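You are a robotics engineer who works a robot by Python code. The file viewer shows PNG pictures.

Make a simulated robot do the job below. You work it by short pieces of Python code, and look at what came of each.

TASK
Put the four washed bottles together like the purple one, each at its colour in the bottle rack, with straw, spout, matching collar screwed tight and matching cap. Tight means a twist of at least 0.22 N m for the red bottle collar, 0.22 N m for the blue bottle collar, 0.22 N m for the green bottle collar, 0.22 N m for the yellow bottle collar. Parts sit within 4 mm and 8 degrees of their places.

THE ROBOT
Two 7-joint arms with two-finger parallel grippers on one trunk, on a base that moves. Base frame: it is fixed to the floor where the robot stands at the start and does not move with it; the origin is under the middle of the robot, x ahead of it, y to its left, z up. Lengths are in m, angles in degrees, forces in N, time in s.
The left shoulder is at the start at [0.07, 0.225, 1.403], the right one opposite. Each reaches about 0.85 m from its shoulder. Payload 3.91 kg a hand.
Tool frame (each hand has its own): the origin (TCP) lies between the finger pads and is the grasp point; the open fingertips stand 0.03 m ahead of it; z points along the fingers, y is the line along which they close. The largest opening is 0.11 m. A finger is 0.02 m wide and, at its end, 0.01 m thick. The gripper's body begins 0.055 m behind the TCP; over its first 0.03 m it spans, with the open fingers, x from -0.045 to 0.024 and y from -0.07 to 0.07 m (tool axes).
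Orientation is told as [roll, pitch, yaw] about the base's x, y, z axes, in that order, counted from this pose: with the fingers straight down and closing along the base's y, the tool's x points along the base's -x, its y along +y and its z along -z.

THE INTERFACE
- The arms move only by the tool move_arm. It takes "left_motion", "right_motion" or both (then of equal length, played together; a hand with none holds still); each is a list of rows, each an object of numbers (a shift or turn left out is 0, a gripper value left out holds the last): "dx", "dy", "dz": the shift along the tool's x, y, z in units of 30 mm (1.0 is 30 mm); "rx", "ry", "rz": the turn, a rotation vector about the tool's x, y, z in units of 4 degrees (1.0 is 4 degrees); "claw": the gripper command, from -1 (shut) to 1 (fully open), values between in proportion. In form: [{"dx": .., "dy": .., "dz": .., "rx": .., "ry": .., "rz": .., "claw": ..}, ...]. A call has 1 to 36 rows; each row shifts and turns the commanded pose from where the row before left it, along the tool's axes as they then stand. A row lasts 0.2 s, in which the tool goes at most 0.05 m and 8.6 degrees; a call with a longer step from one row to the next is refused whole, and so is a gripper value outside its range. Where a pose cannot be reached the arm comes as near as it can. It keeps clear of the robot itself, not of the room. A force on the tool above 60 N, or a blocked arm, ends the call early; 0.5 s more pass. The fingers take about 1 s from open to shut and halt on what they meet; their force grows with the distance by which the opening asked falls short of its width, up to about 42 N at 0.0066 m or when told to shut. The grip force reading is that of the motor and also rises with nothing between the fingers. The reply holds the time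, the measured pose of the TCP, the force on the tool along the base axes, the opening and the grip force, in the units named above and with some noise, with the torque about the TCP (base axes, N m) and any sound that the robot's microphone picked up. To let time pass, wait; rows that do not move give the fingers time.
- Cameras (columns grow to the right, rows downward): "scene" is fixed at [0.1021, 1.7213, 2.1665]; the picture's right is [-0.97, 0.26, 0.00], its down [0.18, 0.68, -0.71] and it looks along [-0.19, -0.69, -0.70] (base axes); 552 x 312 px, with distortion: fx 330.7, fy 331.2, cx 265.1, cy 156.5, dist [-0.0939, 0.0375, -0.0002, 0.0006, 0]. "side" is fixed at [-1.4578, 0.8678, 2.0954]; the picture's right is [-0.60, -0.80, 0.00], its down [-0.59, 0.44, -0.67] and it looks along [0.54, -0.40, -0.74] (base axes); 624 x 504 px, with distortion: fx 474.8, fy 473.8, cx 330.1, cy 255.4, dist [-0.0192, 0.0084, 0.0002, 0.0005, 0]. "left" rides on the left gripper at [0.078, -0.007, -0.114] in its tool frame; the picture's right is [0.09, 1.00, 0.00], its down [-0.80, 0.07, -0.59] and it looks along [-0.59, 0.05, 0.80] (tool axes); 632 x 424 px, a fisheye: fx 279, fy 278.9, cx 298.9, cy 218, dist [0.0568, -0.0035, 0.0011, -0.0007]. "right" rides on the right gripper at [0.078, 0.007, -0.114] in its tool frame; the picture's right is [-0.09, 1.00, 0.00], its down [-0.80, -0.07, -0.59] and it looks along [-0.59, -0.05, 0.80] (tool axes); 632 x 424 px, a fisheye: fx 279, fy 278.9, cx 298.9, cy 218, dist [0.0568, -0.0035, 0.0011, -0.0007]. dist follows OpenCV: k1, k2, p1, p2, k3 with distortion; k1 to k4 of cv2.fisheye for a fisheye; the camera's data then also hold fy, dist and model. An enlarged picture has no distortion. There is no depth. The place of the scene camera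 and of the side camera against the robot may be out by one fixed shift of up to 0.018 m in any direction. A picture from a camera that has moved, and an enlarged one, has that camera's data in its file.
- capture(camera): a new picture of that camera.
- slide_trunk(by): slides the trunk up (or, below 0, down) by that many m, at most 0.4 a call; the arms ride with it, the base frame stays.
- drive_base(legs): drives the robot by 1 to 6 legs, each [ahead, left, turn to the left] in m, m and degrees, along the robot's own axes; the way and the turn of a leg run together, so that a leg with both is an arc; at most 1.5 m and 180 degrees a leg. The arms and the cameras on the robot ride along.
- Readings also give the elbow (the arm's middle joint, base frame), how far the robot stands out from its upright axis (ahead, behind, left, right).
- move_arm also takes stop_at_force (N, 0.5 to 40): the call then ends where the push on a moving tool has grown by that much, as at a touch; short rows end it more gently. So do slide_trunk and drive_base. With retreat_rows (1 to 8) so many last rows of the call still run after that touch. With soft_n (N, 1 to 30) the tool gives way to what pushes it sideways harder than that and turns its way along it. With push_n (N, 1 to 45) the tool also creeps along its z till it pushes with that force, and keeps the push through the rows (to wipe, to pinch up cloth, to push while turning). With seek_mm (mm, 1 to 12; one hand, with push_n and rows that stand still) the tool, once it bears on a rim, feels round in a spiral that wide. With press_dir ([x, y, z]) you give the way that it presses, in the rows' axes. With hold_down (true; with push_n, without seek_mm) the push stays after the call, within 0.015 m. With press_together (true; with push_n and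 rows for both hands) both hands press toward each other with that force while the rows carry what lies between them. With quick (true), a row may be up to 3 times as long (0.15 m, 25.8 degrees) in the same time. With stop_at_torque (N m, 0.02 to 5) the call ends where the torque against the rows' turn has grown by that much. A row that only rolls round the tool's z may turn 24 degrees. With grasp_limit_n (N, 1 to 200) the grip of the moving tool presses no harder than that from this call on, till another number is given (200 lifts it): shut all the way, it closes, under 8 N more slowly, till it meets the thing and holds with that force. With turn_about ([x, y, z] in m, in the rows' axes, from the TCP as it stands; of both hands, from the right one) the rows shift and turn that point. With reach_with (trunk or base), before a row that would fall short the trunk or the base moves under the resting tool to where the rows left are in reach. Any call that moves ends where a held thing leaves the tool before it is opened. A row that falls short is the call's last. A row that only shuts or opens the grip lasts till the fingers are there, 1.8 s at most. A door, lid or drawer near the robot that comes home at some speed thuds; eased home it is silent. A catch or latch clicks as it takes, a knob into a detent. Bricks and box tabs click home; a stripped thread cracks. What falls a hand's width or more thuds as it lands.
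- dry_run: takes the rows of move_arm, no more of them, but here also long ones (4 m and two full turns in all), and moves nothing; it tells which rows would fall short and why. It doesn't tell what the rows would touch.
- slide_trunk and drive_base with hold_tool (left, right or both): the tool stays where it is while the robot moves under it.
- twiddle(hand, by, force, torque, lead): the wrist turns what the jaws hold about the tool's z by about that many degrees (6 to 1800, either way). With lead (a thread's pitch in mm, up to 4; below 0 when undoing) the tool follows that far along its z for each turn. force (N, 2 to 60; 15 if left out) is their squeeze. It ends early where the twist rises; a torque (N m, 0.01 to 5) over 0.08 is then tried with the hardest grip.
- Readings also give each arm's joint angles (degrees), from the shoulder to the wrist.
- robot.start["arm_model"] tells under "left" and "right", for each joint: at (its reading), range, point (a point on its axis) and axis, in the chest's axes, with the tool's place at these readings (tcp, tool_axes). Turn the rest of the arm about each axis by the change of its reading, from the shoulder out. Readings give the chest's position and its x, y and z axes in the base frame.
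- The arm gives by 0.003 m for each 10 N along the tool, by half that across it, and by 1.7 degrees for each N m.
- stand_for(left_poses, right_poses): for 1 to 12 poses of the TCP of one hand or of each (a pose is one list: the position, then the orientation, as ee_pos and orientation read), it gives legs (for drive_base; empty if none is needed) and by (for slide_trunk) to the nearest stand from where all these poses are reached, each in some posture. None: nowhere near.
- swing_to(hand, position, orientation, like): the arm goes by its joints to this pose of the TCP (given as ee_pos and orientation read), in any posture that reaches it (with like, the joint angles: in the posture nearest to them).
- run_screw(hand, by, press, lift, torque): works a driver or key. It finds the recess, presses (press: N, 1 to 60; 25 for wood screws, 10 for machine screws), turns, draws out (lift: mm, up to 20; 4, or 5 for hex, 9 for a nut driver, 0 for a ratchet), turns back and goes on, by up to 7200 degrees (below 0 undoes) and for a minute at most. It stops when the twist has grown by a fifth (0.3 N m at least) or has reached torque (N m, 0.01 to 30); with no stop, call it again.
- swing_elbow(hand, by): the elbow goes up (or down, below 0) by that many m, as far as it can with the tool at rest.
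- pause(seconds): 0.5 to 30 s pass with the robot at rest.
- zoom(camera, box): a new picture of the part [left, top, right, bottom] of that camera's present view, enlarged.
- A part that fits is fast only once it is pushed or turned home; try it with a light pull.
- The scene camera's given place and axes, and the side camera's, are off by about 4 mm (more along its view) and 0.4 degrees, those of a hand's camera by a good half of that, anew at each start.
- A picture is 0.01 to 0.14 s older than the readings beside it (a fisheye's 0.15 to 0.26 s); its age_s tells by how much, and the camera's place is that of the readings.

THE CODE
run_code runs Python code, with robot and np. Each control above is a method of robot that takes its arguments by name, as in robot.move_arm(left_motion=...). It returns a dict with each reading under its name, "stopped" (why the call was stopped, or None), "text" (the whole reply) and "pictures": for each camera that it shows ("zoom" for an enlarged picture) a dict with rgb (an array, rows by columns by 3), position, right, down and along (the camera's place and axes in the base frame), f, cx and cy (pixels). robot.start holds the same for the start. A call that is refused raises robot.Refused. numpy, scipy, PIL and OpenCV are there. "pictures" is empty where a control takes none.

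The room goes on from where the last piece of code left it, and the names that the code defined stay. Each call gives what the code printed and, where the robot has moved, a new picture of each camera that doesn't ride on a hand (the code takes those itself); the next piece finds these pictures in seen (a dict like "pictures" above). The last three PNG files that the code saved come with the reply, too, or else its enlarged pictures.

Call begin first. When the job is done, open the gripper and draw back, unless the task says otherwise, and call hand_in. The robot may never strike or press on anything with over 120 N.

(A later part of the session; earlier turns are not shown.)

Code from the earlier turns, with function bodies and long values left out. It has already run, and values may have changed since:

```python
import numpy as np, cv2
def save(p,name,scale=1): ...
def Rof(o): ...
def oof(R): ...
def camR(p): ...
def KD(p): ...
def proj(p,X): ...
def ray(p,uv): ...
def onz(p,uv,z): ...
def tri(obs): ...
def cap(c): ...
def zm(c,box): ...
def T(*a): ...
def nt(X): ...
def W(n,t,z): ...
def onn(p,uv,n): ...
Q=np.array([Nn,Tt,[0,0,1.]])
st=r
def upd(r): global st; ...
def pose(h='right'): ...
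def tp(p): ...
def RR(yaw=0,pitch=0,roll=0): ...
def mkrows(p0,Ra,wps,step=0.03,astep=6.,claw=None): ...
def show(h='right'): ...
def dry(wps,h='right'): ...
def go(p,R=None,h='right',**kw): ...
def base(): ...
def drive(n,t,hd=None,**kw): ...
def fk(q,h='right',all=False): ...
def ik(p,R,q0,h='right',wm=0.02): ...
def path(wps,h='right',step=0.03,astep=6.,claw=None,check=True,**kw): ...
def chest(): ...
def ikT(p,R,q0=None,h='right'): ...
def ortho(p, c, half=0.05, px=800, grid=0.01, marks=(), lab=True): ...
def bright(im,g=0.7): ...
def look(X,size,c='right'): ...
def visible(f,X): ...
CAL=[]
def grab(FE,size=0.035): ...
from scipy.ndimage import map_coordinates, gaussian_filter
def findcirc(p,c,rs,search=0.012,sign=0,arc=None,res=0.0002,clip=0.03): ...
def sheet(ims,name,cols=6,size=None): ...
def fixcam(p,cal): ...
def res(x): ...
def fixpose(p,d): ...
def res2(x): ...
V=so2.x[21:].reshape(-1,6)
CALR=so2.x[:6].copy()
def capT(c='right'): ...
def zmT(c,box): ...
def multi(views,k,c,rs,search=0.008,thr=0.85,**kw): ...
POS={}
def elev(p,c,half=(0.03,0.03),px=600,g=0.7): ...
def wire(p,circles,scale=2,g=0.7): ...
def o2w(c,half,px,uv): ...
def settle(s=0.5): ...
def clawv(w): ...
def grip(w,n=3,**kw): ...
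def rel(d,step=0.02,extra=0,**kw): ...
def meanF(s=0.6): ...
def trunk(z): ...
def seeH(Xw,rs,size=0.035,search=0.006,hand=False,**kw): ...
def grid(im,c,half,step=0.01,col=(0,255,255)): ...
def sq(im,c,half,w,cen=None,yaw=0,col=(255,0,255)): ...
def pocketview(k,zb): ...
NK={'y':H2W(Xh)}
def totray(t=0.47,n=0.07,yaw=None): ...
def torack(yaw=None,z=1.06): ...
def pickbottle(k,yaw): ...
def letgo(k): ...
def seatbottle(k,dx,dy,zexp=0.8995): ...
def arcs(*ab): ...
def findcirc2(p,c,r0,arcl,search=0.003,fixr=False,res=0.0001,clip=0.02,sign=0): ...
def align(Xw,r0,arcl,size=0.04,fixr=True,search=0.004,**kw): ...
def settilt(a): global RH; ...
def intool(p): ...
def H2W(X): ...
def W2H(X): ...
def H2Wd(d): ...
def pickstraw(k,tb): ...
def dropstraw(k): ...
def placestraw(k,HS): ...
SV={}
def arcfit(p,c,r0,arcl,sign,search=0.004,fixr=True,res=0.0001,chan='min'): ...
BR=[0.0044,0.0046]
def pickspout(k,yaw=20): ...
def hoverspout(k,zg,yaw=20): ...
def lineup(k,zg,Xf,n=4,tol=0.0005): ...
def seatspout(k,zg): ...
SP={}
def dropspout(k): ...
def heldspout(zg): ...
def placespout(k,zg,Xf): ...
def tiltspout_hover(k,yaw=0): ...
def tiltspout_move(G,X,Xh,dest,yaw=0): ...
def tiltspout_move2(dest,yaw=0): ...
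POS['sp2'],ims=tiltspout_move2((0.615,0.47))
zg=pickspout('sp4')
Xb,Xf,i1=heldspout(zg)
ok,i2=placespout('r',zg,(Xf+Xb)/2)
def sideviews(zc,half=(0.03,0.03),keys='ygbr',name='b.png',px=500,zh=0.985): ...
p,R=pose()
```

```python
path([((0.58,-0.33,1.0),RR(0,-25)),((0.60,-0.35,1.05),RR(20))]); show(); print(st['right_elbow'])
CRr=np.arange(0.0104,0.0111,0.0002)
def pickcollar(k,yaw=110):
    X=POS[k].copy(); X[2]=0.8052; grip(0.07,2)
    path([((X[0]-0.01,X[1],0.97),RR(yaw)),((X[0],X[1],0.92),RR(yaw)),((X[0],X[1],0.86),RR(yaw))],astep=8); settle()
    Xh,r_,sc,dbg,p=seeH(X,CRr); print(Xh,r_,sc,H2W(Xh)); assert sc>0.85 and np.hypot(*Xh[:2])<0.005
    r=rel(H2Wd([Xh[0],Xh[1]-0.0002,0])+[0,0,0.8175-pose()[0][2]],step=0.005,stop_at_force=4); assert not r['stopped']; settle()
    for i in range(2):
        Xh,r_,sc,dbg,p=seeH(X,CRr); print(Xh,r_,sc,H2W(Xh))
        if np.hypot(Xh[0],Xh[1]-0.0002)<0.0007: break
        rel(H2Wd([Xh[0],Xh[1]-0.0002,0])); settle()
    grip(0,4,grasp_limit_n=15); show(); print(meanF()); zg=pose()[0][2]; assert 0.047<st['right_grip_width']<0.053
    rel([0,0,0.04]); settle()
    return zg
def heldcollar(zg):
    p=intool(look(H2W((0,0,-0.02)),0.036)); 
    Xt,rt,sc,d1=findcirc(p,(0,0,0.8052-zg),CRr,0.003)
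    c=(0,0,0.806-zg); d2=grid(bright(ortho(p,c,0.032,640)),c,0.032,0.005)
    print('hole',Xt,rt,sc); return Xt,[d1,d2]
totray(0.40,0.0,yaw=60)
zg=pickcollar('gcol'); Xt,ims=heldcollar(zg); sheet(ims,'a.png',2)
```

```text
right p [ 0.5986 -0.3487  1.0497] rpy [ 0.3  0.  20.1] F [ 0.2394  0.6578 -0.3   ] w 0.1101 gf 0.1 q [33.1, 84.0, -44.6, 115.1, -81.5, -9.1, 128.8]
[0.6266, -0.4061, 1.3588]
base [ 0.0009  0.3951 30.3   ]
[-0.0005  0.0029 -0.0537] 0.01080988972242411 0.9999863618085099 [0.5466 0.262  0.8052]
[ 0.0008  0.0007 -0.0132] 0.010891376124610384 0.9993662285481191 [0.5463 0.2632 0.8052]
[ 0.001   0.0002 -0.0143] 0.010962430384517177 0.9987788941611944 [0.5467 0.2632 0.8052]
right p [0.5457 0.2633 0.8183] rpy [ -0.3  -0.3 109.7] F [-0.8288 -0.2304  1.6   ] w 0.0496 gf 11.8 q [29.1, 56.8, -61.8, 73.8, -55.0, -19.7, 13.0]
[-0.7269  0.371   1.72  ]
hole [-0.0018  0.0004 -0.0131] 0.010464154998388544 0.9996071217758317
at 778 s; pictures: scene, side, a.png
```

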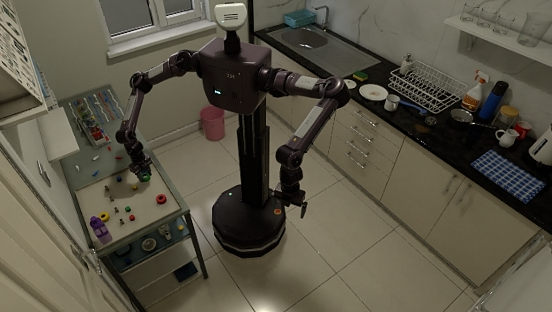

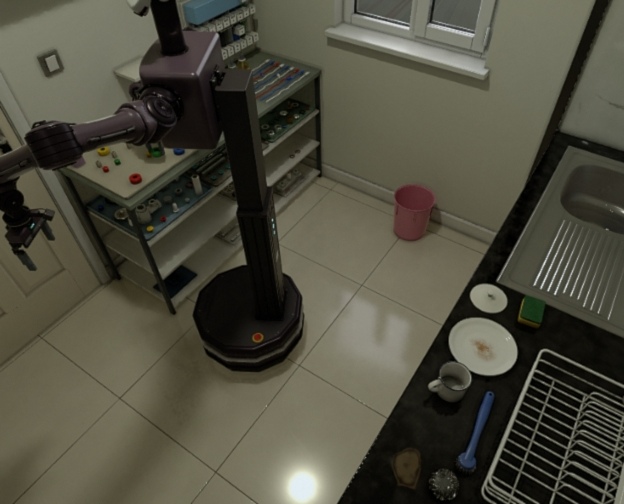

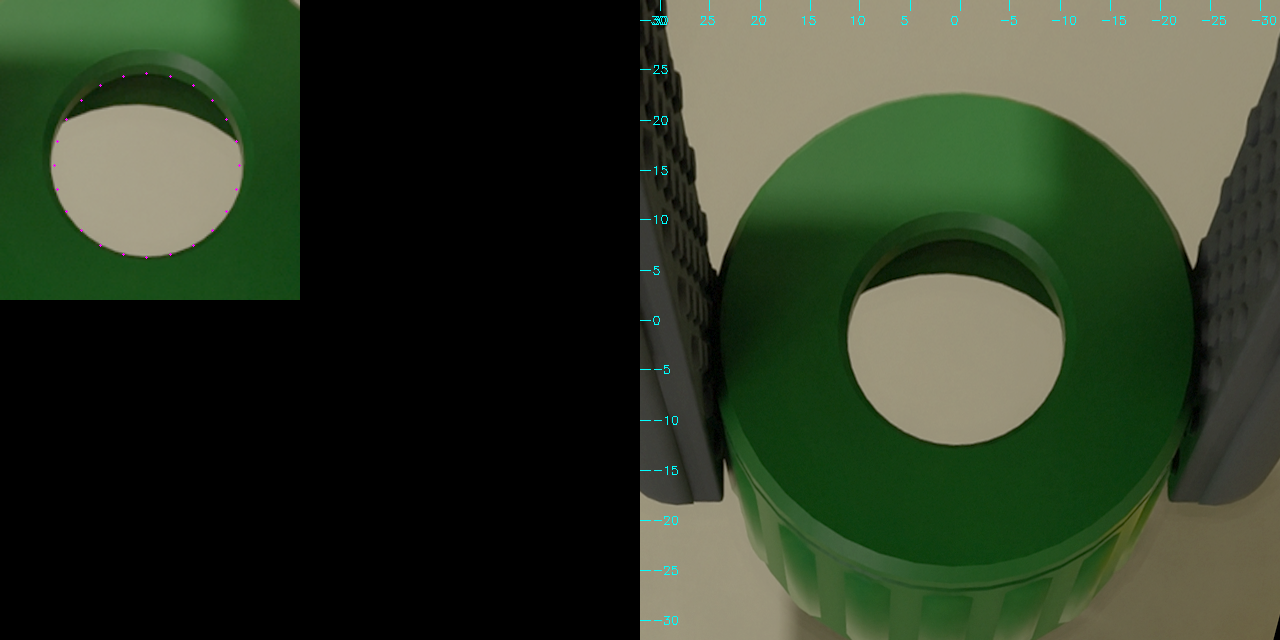

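```python
def hovercollar(k,zg,Xc,yaw=110):
    torack(yaw,z=1.06); X=SP[k].copy(); X[2]=0.9565
    go((X[0],X[1],1.09),RR(yaw)); settle()
    Xh,r_,sc,dbg,p=seeH(X,BR,sign=1); print('bore',Xh,r_,sc,H2W(Xh))
    if sc<0.9: Xh=W2H(X)
    zt=0.9345+(zg-0.783)
    r=rel(H2Wd([Xh[0]-Xc[0],Xh[1]-Xc[1],0])+[0,0,zt+0.03-pose()[0][2]],step=0.01); 
    r=rel([0,0,-0.03],step=0.003,stop_at_force=3); settle(); show(); print(meanF()); assert not r['stopped']
    return dbg
def collarview(k,zg):
    p=intool(look(H2W((0,0,-0.012)),0.03)); c=W2H((SP[k][0],SP[k][1],0.9565)); c[:2]=0
    Xb,rb,sc,d1=findcirc(p,c,BR,0.004,sign=1); print('bore',Xb,rb,sc)
    c=(0,0,0.807-zg); d2=grid(bright(ortho(p,c,0.028,700)),c,0.028,0.005)
    return Xb,[d1,d2]
Xc=np.array([-0.0012,0.0004])
d=hovercollar('g',zg,Xc); Xb,ims=collarview('g',zg); sheet([d]+ims,'a.png',3,600)
```

```text
base [ 0.0906 -0.1941 29.9   ]
bore [-0.0005  0.0012 -0.1326] 0.0045698931520028185 0.99999999999315 [ 0.6862 -0.4183  0.9565]
right p [ 0.6866 -0.4171  0.9694] rpy [  0.1   0.  110. ] F [ 0.0853 -0.3503 -0.7   ] w 0.0496 gf 12.9 q [62.9, 78.1, -88.4, 86.1, -64.5, -3.7, 17.4]
[-0.2682  0.2572 -0.5   ]
bore [-0.0016 -0.0002 -0.0129] 0.004570841017283421 0.9999999999947092
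at 792 s; pictures: scene, side, a.png
```

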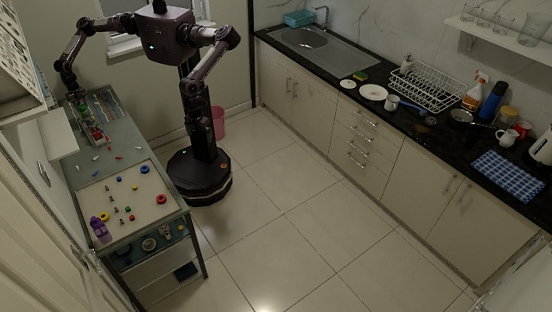

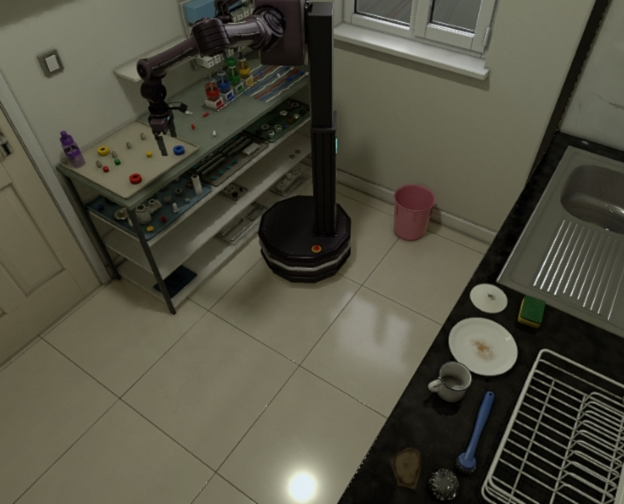

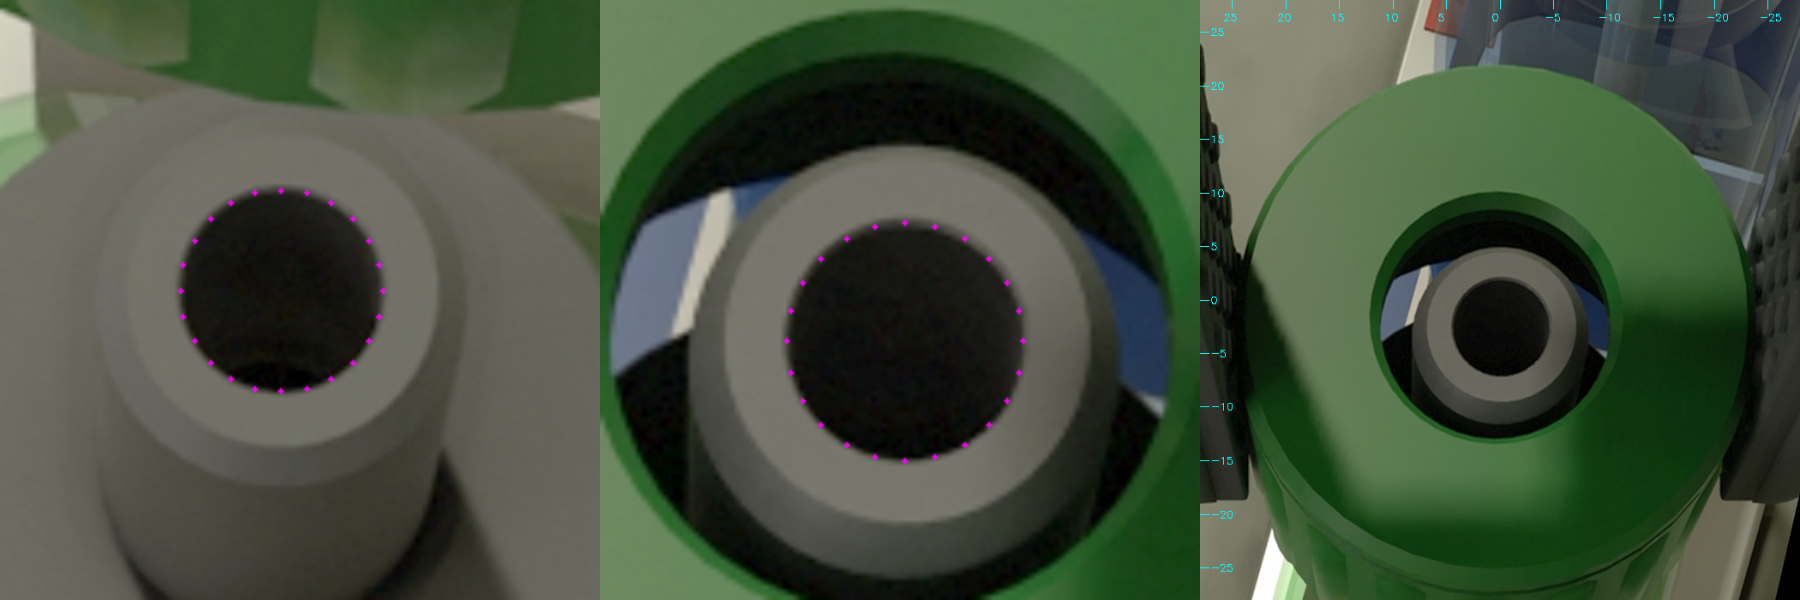

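```python
def torq(n=4):
    T=[];F=[]
    for i in range(n):
        r=settle(0.5); T.append(Q@np.array(r['right_torque'])); F.append(Q@np.array(r['right_mean force']))
    return np.mean(F,0),np.mean(T,0)
print('free',torq())
rel(H2Wd([-0.0003,-0.0005,0])); settle()
r=rel([0,0,-0.028],step=0.001,stop_at_force=4); show(); print(torq(), 'collar bottom',pose()[0][2]-(zg-0.783))
p=intool(look(H2W((0,0,-0.012)),0.04)); sheet([bright(p['rgb'])],'a.png')
```

```text
free (array([ 0.1346,  0.2676, -0.035 ]), array([-0.0004, -0.0158,  0.0075]))
STOPPED: stopped in row 23 (right hand): the force on the tool changed by as much as was asked; the commanded pose now lies on the row's line, as far along as the tool got
right p [ 0.6867 -0.4164  0.949 ] rpy [ -0.1  -0.1 110. ] F [ 1.0596  0.5721 -0.5   ] w 0.0496 gf 12.3 q [60.8, 76.3, -89.1, 83.8, -61.6, -3.7, 16.7]
(array([ 0.3333,  0.3602, -0.42  ]), array([ 0.0378, -0.0643,  0.0075])) collar bottom 0.9137
at 802 s; pictures: scene, side, a.png
```

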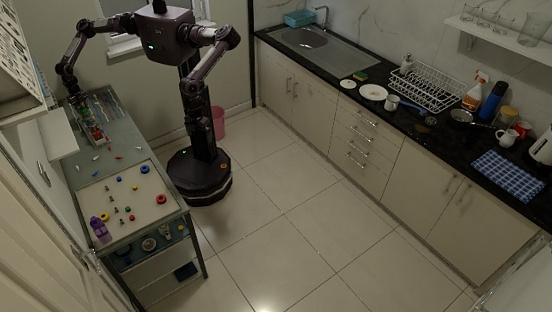

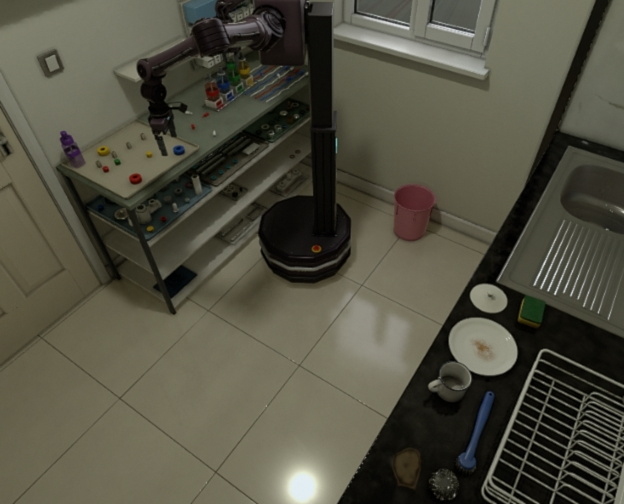

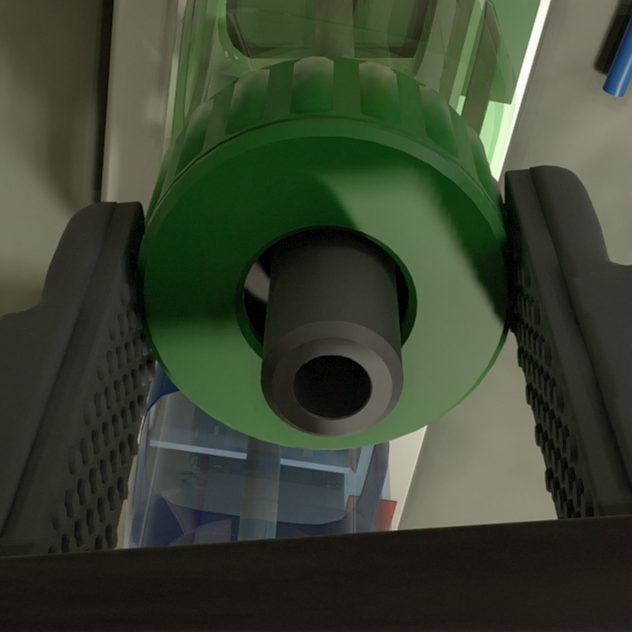

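```python
def turn(deg,step=4.,tq=0.15,push=4,about=(0,0,0),**kw):
    n=int(round(abs(deg)/step)); rows=[{'rz':float(np.sign(deg)*step/4)} for i in range(n)]
    a=dict(stop_at_torque=tq,turn_about=[float(x) for x in about],**kw)
    if push: a['push_n']=push
    r=upd(robot.move_arm(right_motion=rows,**a)); p,R=pose()
    print('turn -> yaw %.1f'%oof(R)[2],'p',p,'rp',oof(R)[:2].round(1),'F',Q@np.array(r['right_wrist_force']),'T',Q@np.array(r['right_torque']),'w',r['right_grip_width'],r['right_gripper_force'])
    return r
AB=(0.0012,0.0004,0)
r=turn(48,about=AB); print(r['text'][:400]); print(torq())
if not r['stopped']:
    r=turn(48,about=AB); print(torq())
p=intool(look(H2W((0,0,-0.012)),0.04)); sheet([bright(p['rgb'])],'a.png')
```

```text
turn -> yaw 61.9 p [ 0.6881 -0.4167  0.9501] rp [ 0.  -0.2] F [ 0.1707 -0.7006  3.1   ] T [-0.0368 -0.0718  0.06  ] w 0.0496 11.8
time_s: 805.0
left_ee_pos: [0.1004, 0.4567, 1.0868]
left_orientation: [-0.1, 0.1, 50.4]
left_wrist_force: [0.2, -0.5, 0.2]
left_torque: [-0.01, 0.0, -0.02]
left_grip_width: 0.1098
left_gripper_force: 0.1
left_joint angles: [-43.6, 117.5, 19.2, 100.8, -59.1, 14.3, 119.7]
left_elbow: [-0.101, 0.2978, 1.4874]
right_ee_pos: [0.7891, -0.1562, 0.9501]
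right_orientation: [0.0, -0.2, 81.9]
right_wrist_for
(array([0.7742, 0.6653, 3.2875]), array([0.0009, 0.0023, 0.0375]))
turn -> yaw 14.2 p [ 0.6878 -0.4175  0.9499] rp [0.3 0.1] F [0.769  0.3586 3.8   ] T [-0.035  -0.0085  0.02  ] w 0.0496 12.5
(array([0.7881, 0.623 , 3.67  ]), array([ 0.0002, -0.0214,  0.0425]))
at 812 s; pictures: scene, side, a.png
```

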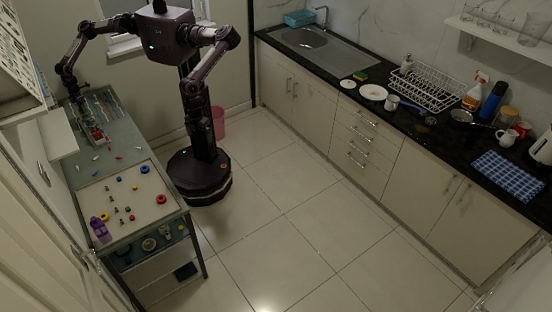

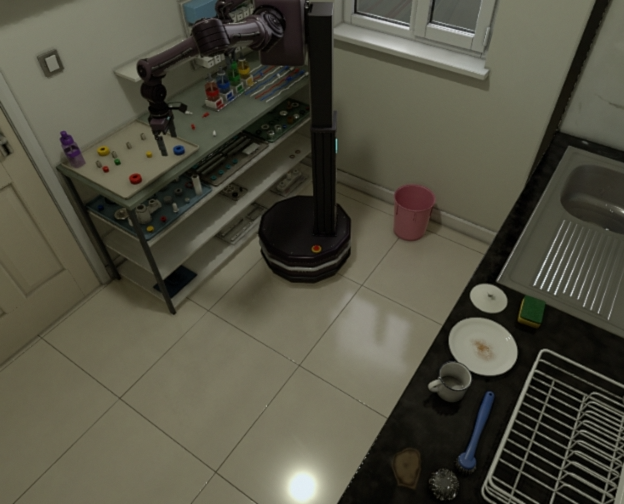

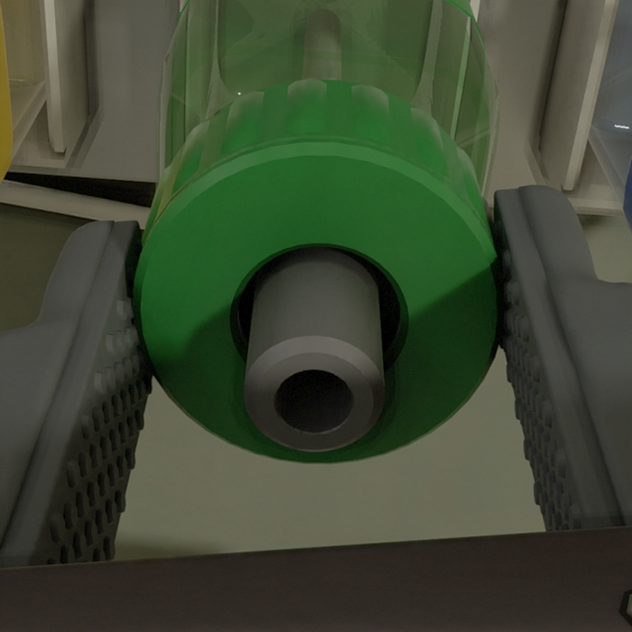

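```python
def seecollar(zh=-0.0115):
    p=intool(look(H2W((0,0,zh)),0.036))
    X,r_,dbg=findcirc2(p,(0,0,zh),0.0117,[(-75,75)],search=0.003,clip=0.03)
    Xo,ro,d2=arcfit(p,(X[0],X[1],zh),0.0240,[(-65,65)],-1,search=0.0015,chan=lambda a:(a.max(-1)-a.min(-1))/(a.max(-1)+10),fixr=True)
    return X,r_,Xo,[dbg,d2],p
def regrip(k,yaw=110,force=15):
    grip(0.063,2); p,R=pose(); y0=oof(R)[2]; n=int(np.ceil((yaw-y0)/8))
    r=upd(robot.move_arm(right_motion=[{'rz':float(-(yaw-y0)/n/4)} for i in range(n)],stop_at_force=6)); assert not r['stopped']; settle()
    for i in range(3):
        Xb,rb,sc,d,_=seeH((SP[k][0],SP[k][1],0.9565),BR,sign=1)
        X,r_,Xo,ims,_=seecollar(); print(' bore',Xb,round(rb,5),'hole',X,round(r_,5),'outer',Xo,'z',pose()[0][2])
        e=Xo[:2]-[0,0.0003]
        if np.hypot(*e)<0.0007 or i==2: break
        assert np.hypot(*e)<0.004
        rel(H2Wd([e[0],e[1],0])); settle()
    grip(0,3,grasp_limit_n=force); print(' gripped',st['right_grip_width'],meanF())
    return ims
X,r_,Xo,ims0,_=seecollar(); print(X,r_,Xo)
grip(0.063,2); settle(); X,r_,Xo,ims1,_=seecollar(); print(X,r_,Xo)
sheet(ims0+ims1,'a.png',4,400)
```

```text
[-0.0021 -0.0005 -0.0115] 0.011178964609323341 [-0.0018  0.0007 -0.0115]
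[-0.0022  0.0006 -0.0115] 0.011349446473071602 [-0.0014  0.0015 -0.0115]
at 814 s; pictures: scene, side, a.png
```

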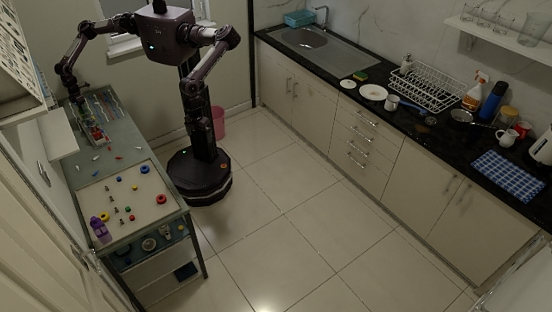

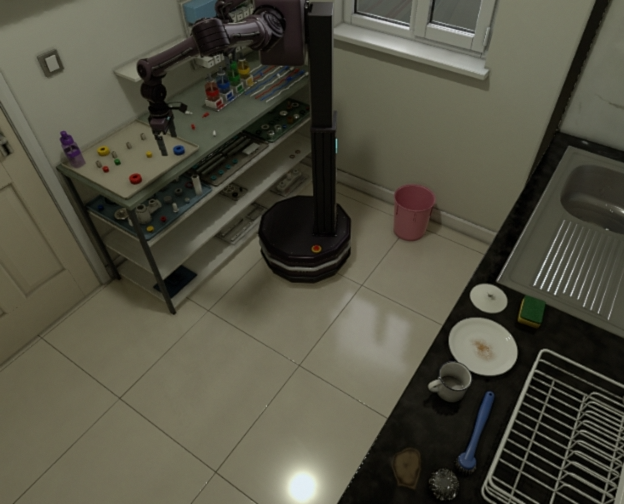

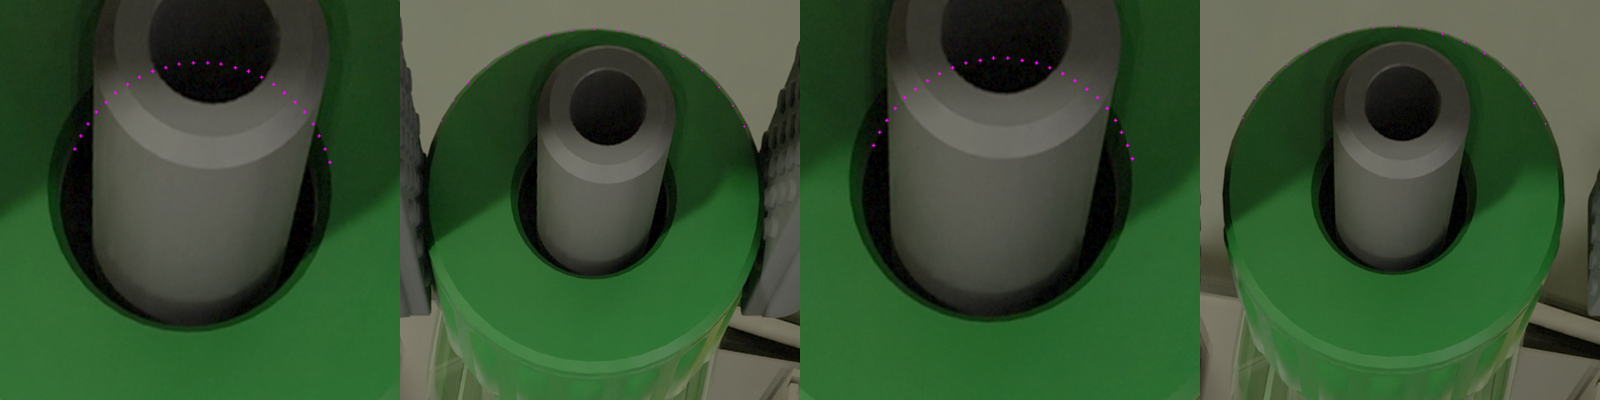

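```python
def seecollar(zh=-0.0115):
    p=intool(look(H2W((0,0,zh)),0.036))
    o=ortho(p,(0,0,zh),0.03,120).astype(float); ref=np.median(np.r_[o[55:65,22:30].reshape(-1,3),o[55:65,90:98].reshape(-1,3),o[90:98,55:65].reshape(-1,3)],0); ref=(ref+3)/(ref+3).sum()
    ch=lambda a:np.minimum(np.linalg.norm((a+3)/(a+3).sum(-1,keepdims=True)-ref,axis=-1),0.25)*3
    Xo,ro,d2=arcfit(p,(0,0,zh),0.0240,[(-70,70)],1,search=0.004,chan=ch,fixr=True)
    return Xo,d2
def regrip(k,yaw=110,force=15):
    grip(0.063,2); p,R=pose(); y0=oof(R)[2]; n=int(np.ceil((yaw-y0)/8))
    r=upd(robot.move_arm(right_motion=[{'rz':float(-(yaw-y0)/n/4)} for i in range(n)],stop_at_force=6)); assert not r['stopped']; settle()
    for i in range(3):
        Xb,rb,sc,d,_=seeH((SP[k][0],SP[k][1],0.9565),BR,sign=1)
        Xo,im=seecollar(); print(' bore',Xb,round(rb,5),'outer',Xo,'z',pose()[0][2])
        e=Xo[:2]-[0,0.0003]
        if np.hypot(*e)<0.0007 or i==2: break
        assert np.hypot(*e)<0.004
        rel(H2Wd([e[0],e[1],0])); settle()
    grip(0,3,grasp_limit_n=force); print(' gripped',st['right_grip_width'],meanF())
    return im
im=regrip('g')
r=turn(48); 
if not r['stopped']: r=turn(48)
print(torq()); sheet([im],'a.png')
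```

```text
bore [0.0011 0.0009 0.0096] 0.00454 outer [ 0.0022 -0.0004 -0.0115] z 0.9469
 bore [-0.0009  0.0018  0.0094] 0.00454 outer [ 0.0001  0.0008 -0.0115] z 0.9471
 gripped 0.0489 [ 0.4416 -0.3948  1.97  ]
turn -> yaw 61.7 p [ 0.6878 -0.4162  0.9473] rp [-0.1 -0.1] F [ 0.9224 -0.9742  4.2   ] T [0.0162 0.0154 0.03  ] w 0.0489 12.4
turn -> yaw 14.0 p [ 0.6881 -0.4167  0.9469] rp [ 0.  -0.2] F [ 1.1442 -2.1191  3.2   ] T [ 0.023  -0.0829  0.03  ] w 0.0489 12.0
(array([ 1.275 , -0.5758,  2.7125]), array([ 0.0201, -0.0472,  0.035 ]))
at 830 s; pictures: scene, side, a.png
```

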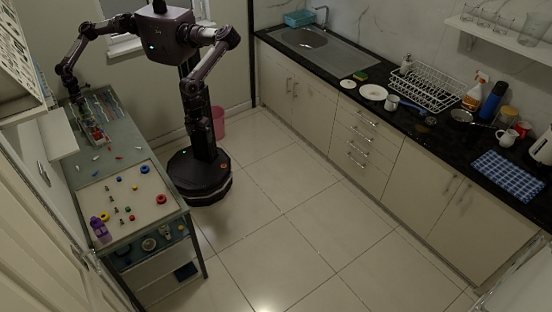

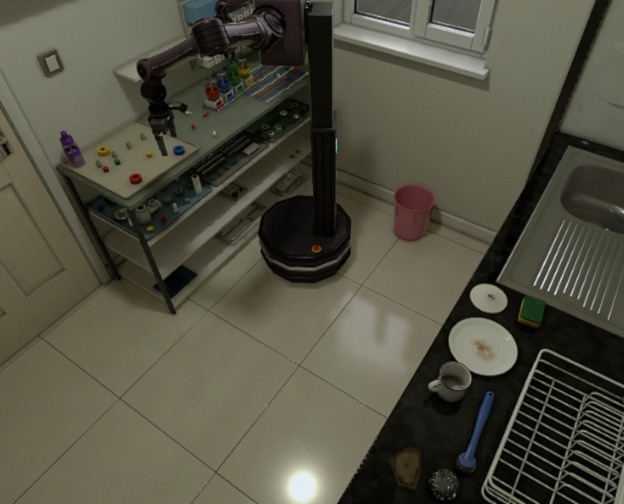

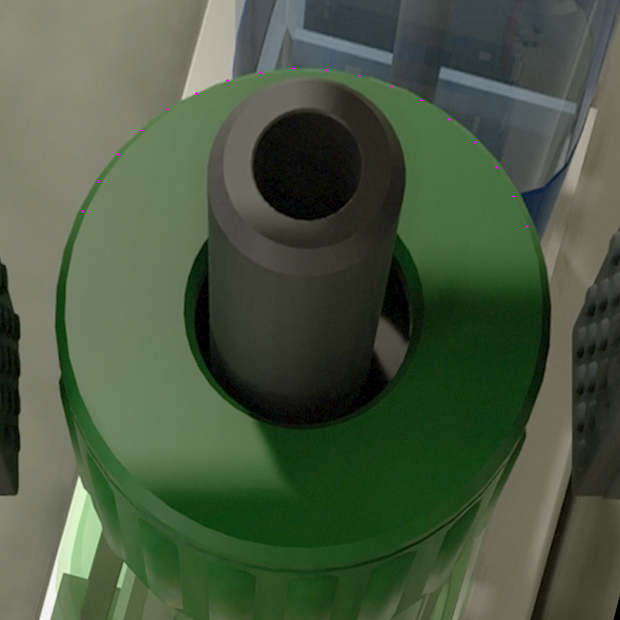

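```python
tot=192
def rundown(k,nmax=4):
    global tot
    for s in range(nmax):
        im=regrip(k); y0=oof(pose()[1])[2]
        r=turn(48,step=3.,tq=0.12)
        if not r['stopped']: r=turn(48,step=3.,tq=0.12)
        tot+=y0-oof(pose()[1])[2]; F,Tq=torq(); print('total',tot,F,Tq)
        if r['stopped'] or Tq[2]>0.1: break
    return im,r
im,r=rundown('g',3)
p=intool(look(H2W((0,0,-0.012)),0.04)); sheet([im,bright(p['rgb'])],'a.png')
```

```text
bore [-0.0007  0.0013  0.0112] 0.00455 outer [ 0.0007 -0.0005 -0.0115] z 0.9453
 bore [-0.001   0.0018  0.0106] 0.00458 outer [ 0.0001  0.0001 -0.0115] z 0.9459
 gripped 0.0483 [-0.3536  0.4905  0.1   ]
turn -> yaw 61.9 p [ 0.688  -0.4161  0.9453] rp [-0.2  0. ] F [ 0.2988 -0.6409  2.3   ] T [ 0.0273 -0.0419  0.02  ] w 0.0483 12.3
turn -> yaw 13.9 p [ 0.6883 -0.4167  0.9449] rp [-0.2  0.2] F [ 0.7514 -1.4441  4.6   ] T [-0.1717 -0.0333  0.03  ] w 0.0483 12.4
total 288.2 [ 0.8525 -1.8826  3.5925] [-0.1566 -0.0281  0.0325]
 bore [-0.0012  0.0028  0.0133] 0.00458 outer [ 0.0015  0.0007 -0.0115] z 0.9432
 bore [-0.0031  0.0019  0.0141] 0.00454 outer [ 0.0003 -0.0003 -0.0115] z 0.9424
 gripped 0.0492 [ 0.7595 -0.1062  0.05  ]
turn -> yaw 61.9 p [ 0.6886 -0.4144  0.9418] rp [-0.1  0. ] F [ 1.7343 -0.2056  3.1   ] T [-0.0539 -0.1187  0.02  ] w 0.0492 12.4
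turn -> yaw 14.1 p [ 0.6883 -0.4153  0.9431] rp [-0.3 -0.2] F [ 1.3152 -1.6493  4.3   ] T [-0.1239 -0.0188  0.04  ] w 0.0492 12.3
total 383.9 [ 0.6911 -2.3187  4.26  ] [-0.1704 -0.0151  0.055 ]
 bore [-0.0056  0.0013  0.0178] 0.00446 outer [ 0.001  -0.0001 -0.0115] z 0.9387
 bore [-0.0055  0.0015  0.0159] 0.00453 outer [-0.0004  0.0003 -0.0115] z 0.9406
 gripped 0.0492 [0.2769 0.1759 0.14  ]
turn -> yaw 62.1 p [ 0.6877 -0.4133  0.94  ] rp [-0.3 -0.1] F [ 3.0157 -0.7784  2.8   ] T [-0.1675 -0.2264  0.05  ] w 0.0491 13.0
turn -> yaw 13.5 p [ 0.6893 -0.4148  0.9396] rp [-0.4 -0.4] F [ 2.8954 -2.863   6.1   ] T [-0.1718 -0.1503  0.01  ] w 0.0491 12.5
total 480.29999999999995 [ 2.3041 -2.536   6.2925] [-0.195  -0.1046  0.015 ]
at 884 s; pictures: scene, side, a.png
```

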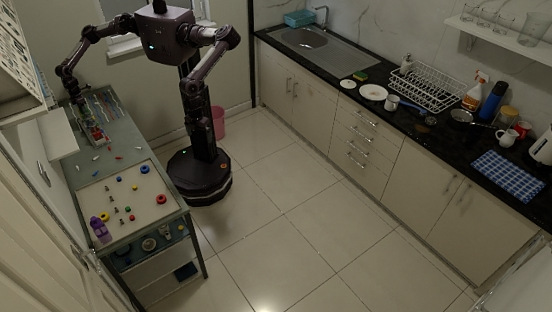

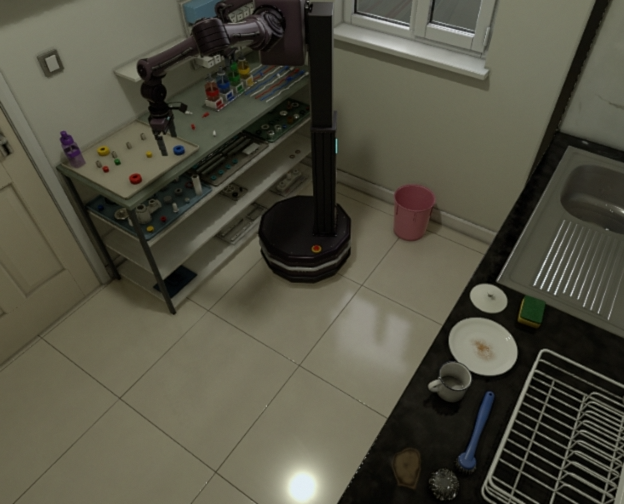

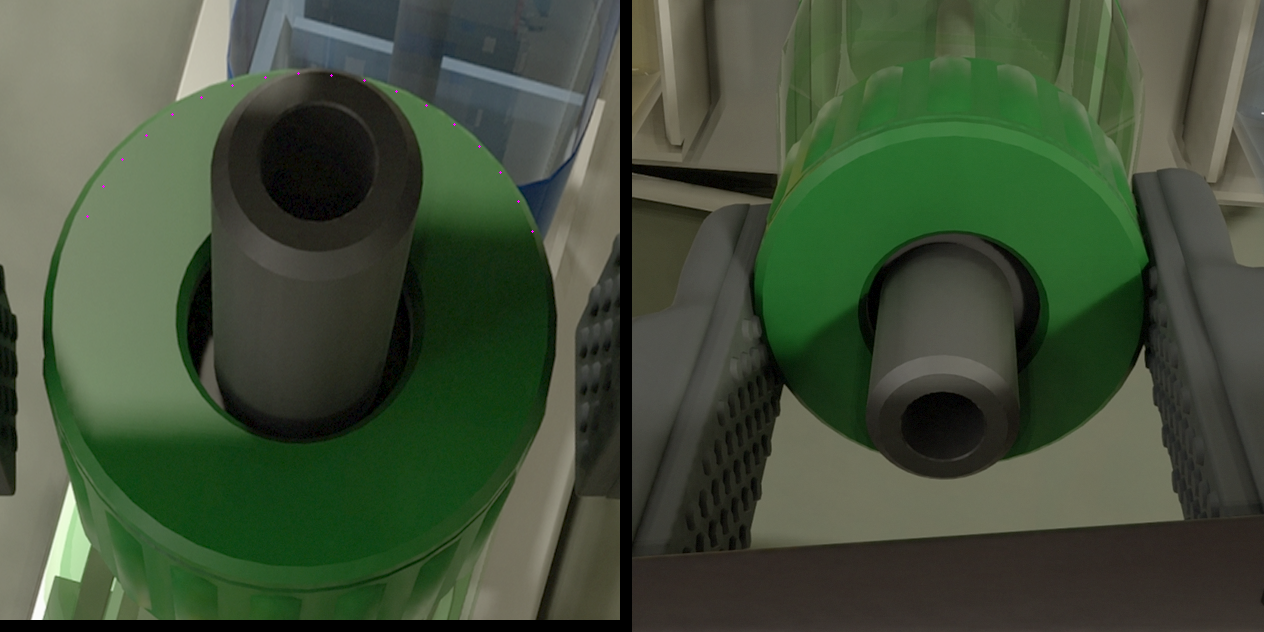

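```python
grip(0.063,2); rel([0,0,0.008]); settle(); show()
CV=[fixcam(v[k],CALR) for v in CAL for k in ['rcol'] if k in v]
obs=[];ims=[]
for i,v in enumerate(CAL):
    if 'rcol' not in v: continue
    p=fixpose(fixcam(v['rcol'],CALR),V[i])
    X,r_,sc,dbg=findcirc(p,(0.529,0.4173,0.8065),np.arange(0.0232,0.0241,0.0002),0.002,res=0.00015)
    obs.append((p,proj(p,X)[0])); print(i,X,round(r_,5),round(sc,2)); ims.append(dbg)
print(tri(obs))
p=intool(look(H2W((0,0,-0.012)),0.036)); c=(0,0,-0.013)
sheet(ims[:6],'a.png',3,400); sheet([grid(bright(ortho(p,c,0.03,900)),c,0.03,0.005)],'b.png')
```

```text
right p [ 0.687  -0.413   0.9449] rpy [-0.4  0.2 13.6] F [-0.4698  0.171   0.1   ] w 0.0629 gf 0.2 q [32.6, 72.4, -52.5, 80.9, -69.4, -11.9, 107.6]
0 [0.5289 0.4174 0.8065] 0.02374 1.0
1 [0.529  0.4175 0.8065] 0.02376 0.95
2 [0.5289 0.4173 0.8065] 0.0237 1.0
3 [0.529  0.4178 0.8065] 0.024 0.97
4 [0.5287 0.4177 0.8065] 0.02398 0.99
5 [0.5288 0.4174 0.8065] 0.02379 1.0
6 [0.5288 0.4174 0.8065] 0.02378 1.0
7 [0.5287 0.4177 0.8065] 0.02398 0.99
8 [0.5289 0.4175 0.8065] 0.02375 0.96
9 [0.5291 0.4175 0.8065] 0.02386 0.88
10 [0.5289 0.4174 0.8065] 0.02374 1.0
11 [0.529  0.4177 0.8065] 0.02393 0.93
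12 [0.5289 0.4174 0.8065] 0.02375 0.98
13 [0.5291 0.4177 0.8065] 0.02393 0.94
14 [0.5289 0.4174 0.8065] 0.02366 0.94
(array([0.5289, 0.4174, 0.8071]), array([0.0001, 0.    , 0.0001, 0.0002, 0.0001, 0.0002, 0.0001, 0.0001, 0.    , 0.0001, 0.0001, 0.0001, 0.0001, 0.0001, 0.0001]))
at 886 s; pictures: scene, side, a.png, b.png
```

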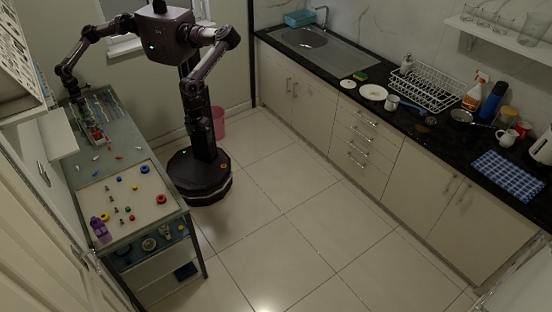

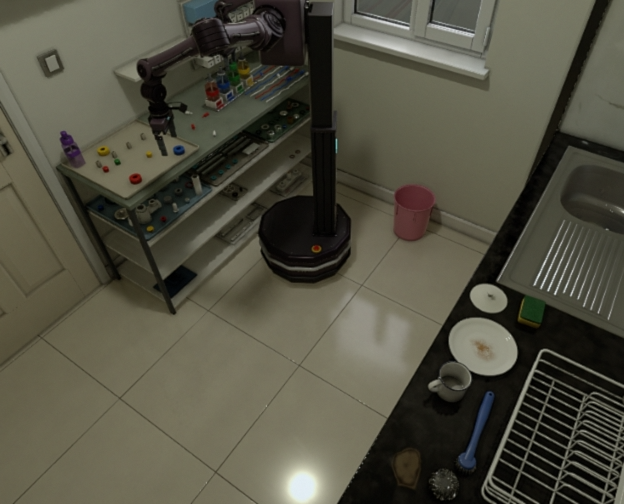

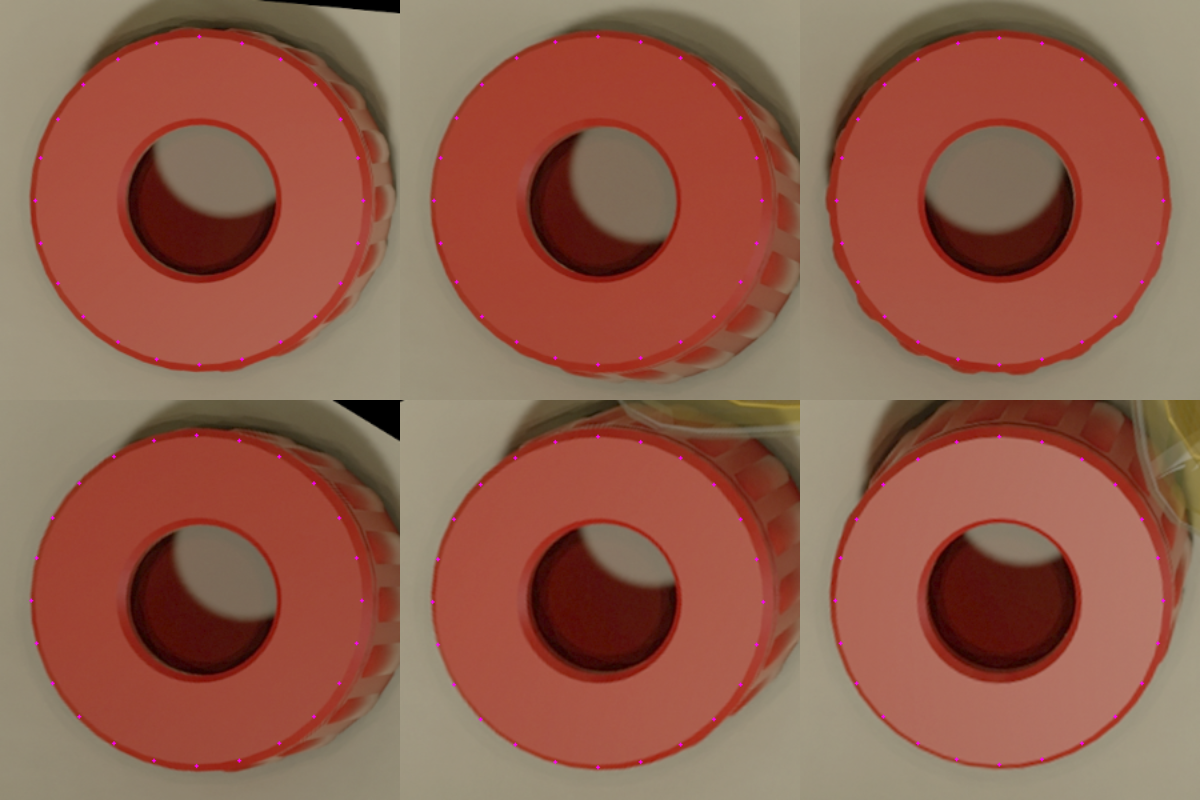

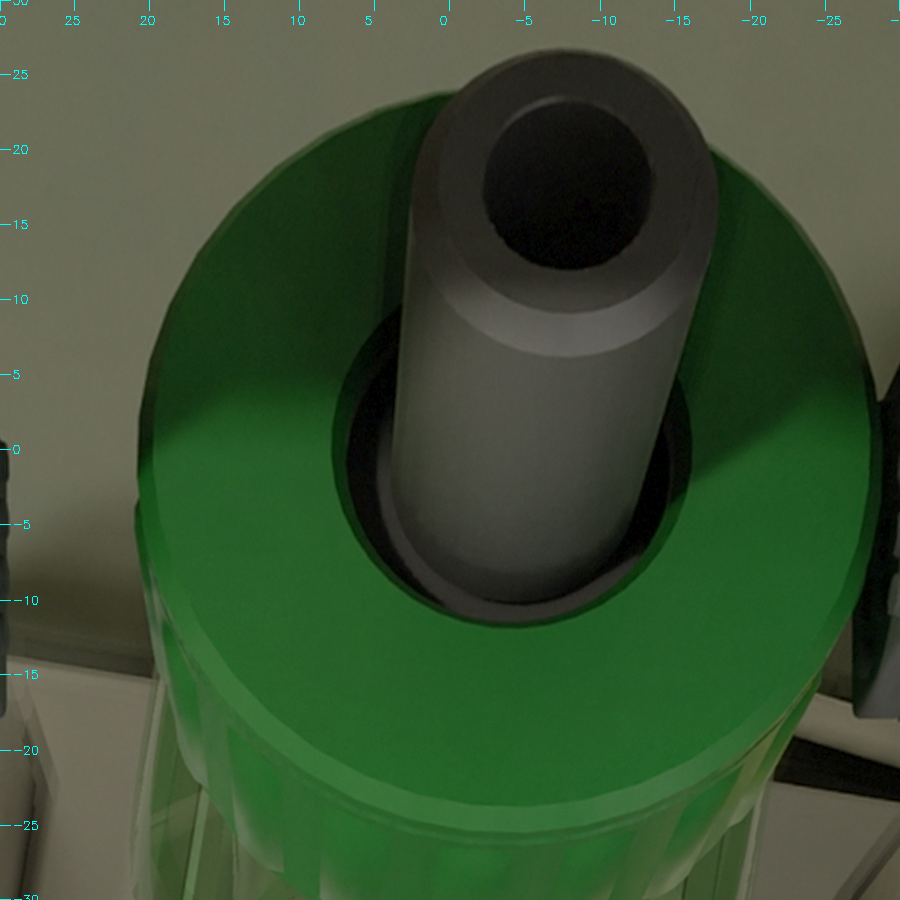

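```python
from scipy.optimize import minimize
def seecollar(z0=-0.012,zr=0.005,xr=0.006):
    p=intool(look(H2W((0,0,z0)),0.038))
    g=gaussian_filter(np.log(p['rgb'].astype(float)+8),(1.2,1.2,0)); gy,gx=np.gradient(g,axis=(0,1))
    def ring(r,dz,arcl,st_=4.):
        a=np.radians(np.concatenate([np.arange(u,v,st_) for u,v in arcl])); return np.c_[r*np.cos(a),r*np.sin(a),np.full(len(a),dz)],np.c_[np.cos(a),np.sin(a),0*a]
    rs=[ring(0.0237,0,[(25,335)]),ring(0.0118,0,[(70,290)]),ring(0.0247,-0.001,[(25,90),(270,335),(120,240)])]
    P=np.vstack([r[0] for r in rs]); N=np.vstack([r[1] for r in rs]); A=camR(p)
    def pr(X): c=(X-p['position'])@A.T; return c[...,:2]/c[...,2:]*p['f']+[p['cx'],p['cy']]
    Tn=np.c_[-N[:,1],N[:,0],N[:,2]]; t=pr(P+[0,0,z0]+Tn*1e-4)-pr(P+[0,0,z0]); t/=np.linalg.norm(t,axis=1)[:,None]; nx,ny=t[:,1],-t[:,0]
    H_,W_=g.shape[:2]
    def score(C):
        uv=pr(P[None]+C[:,None,:]); u=np.clip(np.round(uv[...,0]).astype(int),0,W_-1); v=np.clip(np.round(uv[...,1]).astype(int),0,H_-1)
        G=gx[v,u]*nx[None,:,None]+gy[v,u]*ny[None,:,None]
        return np.tanh(np.sqrt((G**2).mean(-1))/0.03).mean(1)
    def gridc(c,a,b,s,sz):
        xs=np.arange(-a,a+1e-9,s); zs=np.arange(-b,b+1e-9,sz); X,Y,Z=np.meshgrid(xs,xs,zs); 
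        C=np.c_[X.ravel(),Y.ravel(),Z.ravel()]; C[:,0]-=C[:,2]*0.62; return C+c
    C=gridc(np.array([0,0,z0]),xr,zr,0.0003,0.001); s=np.concatenate([score(C[i:i+2000]) for i in range(0,len(C),2000)]); c=C[s.argmax()]
    C=gridc(c,0.0005,0.0012,0.0001,0.0002); s=score(C); c=C[s.argmax()]
    im=bright(p['rgb'],0.6)
    for u in pr(P+c)[::2]: cv2.circle(im,(int(round(u[0])),int(round(u[1]))),1,(255,0,255),-1)
    return c,s.max(),im
def centre(zt=-0.012):
    for i in range(4):
        settle(); c,s,im=seecollar(); e=c-[0,0.0003,zt]; print(' collar',c,round(s,2),'world',H2W(c))
        assert s>0.45
        if (np.hypot(*e[:2])<0.0007 and abs(e[2])<0.0015) or i==3: break
        rel(H2Wd(e))
    return im
def regrip(k,yaw=110,force=15):
    if st['right_grip_width']<0.06: grip(0.064,2); rel([0,0,0.002])
    p,R=pose(); y0=oof(R)[2]; n=int(np.ceil(abs(yaw-y0)/8))
    r=go(p,RR(yaw),astep=8,stop_at_force=6); assert not r['stopped']
    im=centre()
    grip(0,3,grasp_limit_n=force); print(' gripped',st['right_grip_width'],meanF())
    return im
im0=centre()
im,r=rundown('g',1)
sheet([im0,im],'a.png')
```

```text
collar [-0.0006 -0.0041 -0.012 ] 0.94 world [ 0.6873 -0.4172  0.9328]
 collar [-0.      0.0006 -0.0118] 0.96 world [ 0.6868 -0.4168  0.9345]
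 collar [ 0.0007  0.0004 -0.0114] 0.93 world [ 0.6884 -0.4169  0.9347]
 collar [ 0.0006  0.0001 -0.0118] 0.93 world [ 0.6883 -0.4168  0.9344]
 gripped 0.0493 [ 0.0504 -0.1248  0.05  ]
turn -> yaw 62.2 p [ 0.6886 -0.4175  0.9448] rp [ 0.  -0.5] F [ 0.1109 -0.5725  4.5   ] T [-0.1427 -0.129   0.05  ] w 0.0493 12.3
turn -> yaw 14.3 p [ 0.6886 -0.4174  0.9444] rp [ 0.1 -0.3] F [ 0.4778 -2.1958  3.4   ] T [-0.2751 -0.1127  0.06  ] w 0.0493 12.4
total 576.3 [-0.0581 -1.4607  3.6125] [-0.2275 -0.1061  0.02  ]
at 905 s; pictures: scene, side, a.png
```

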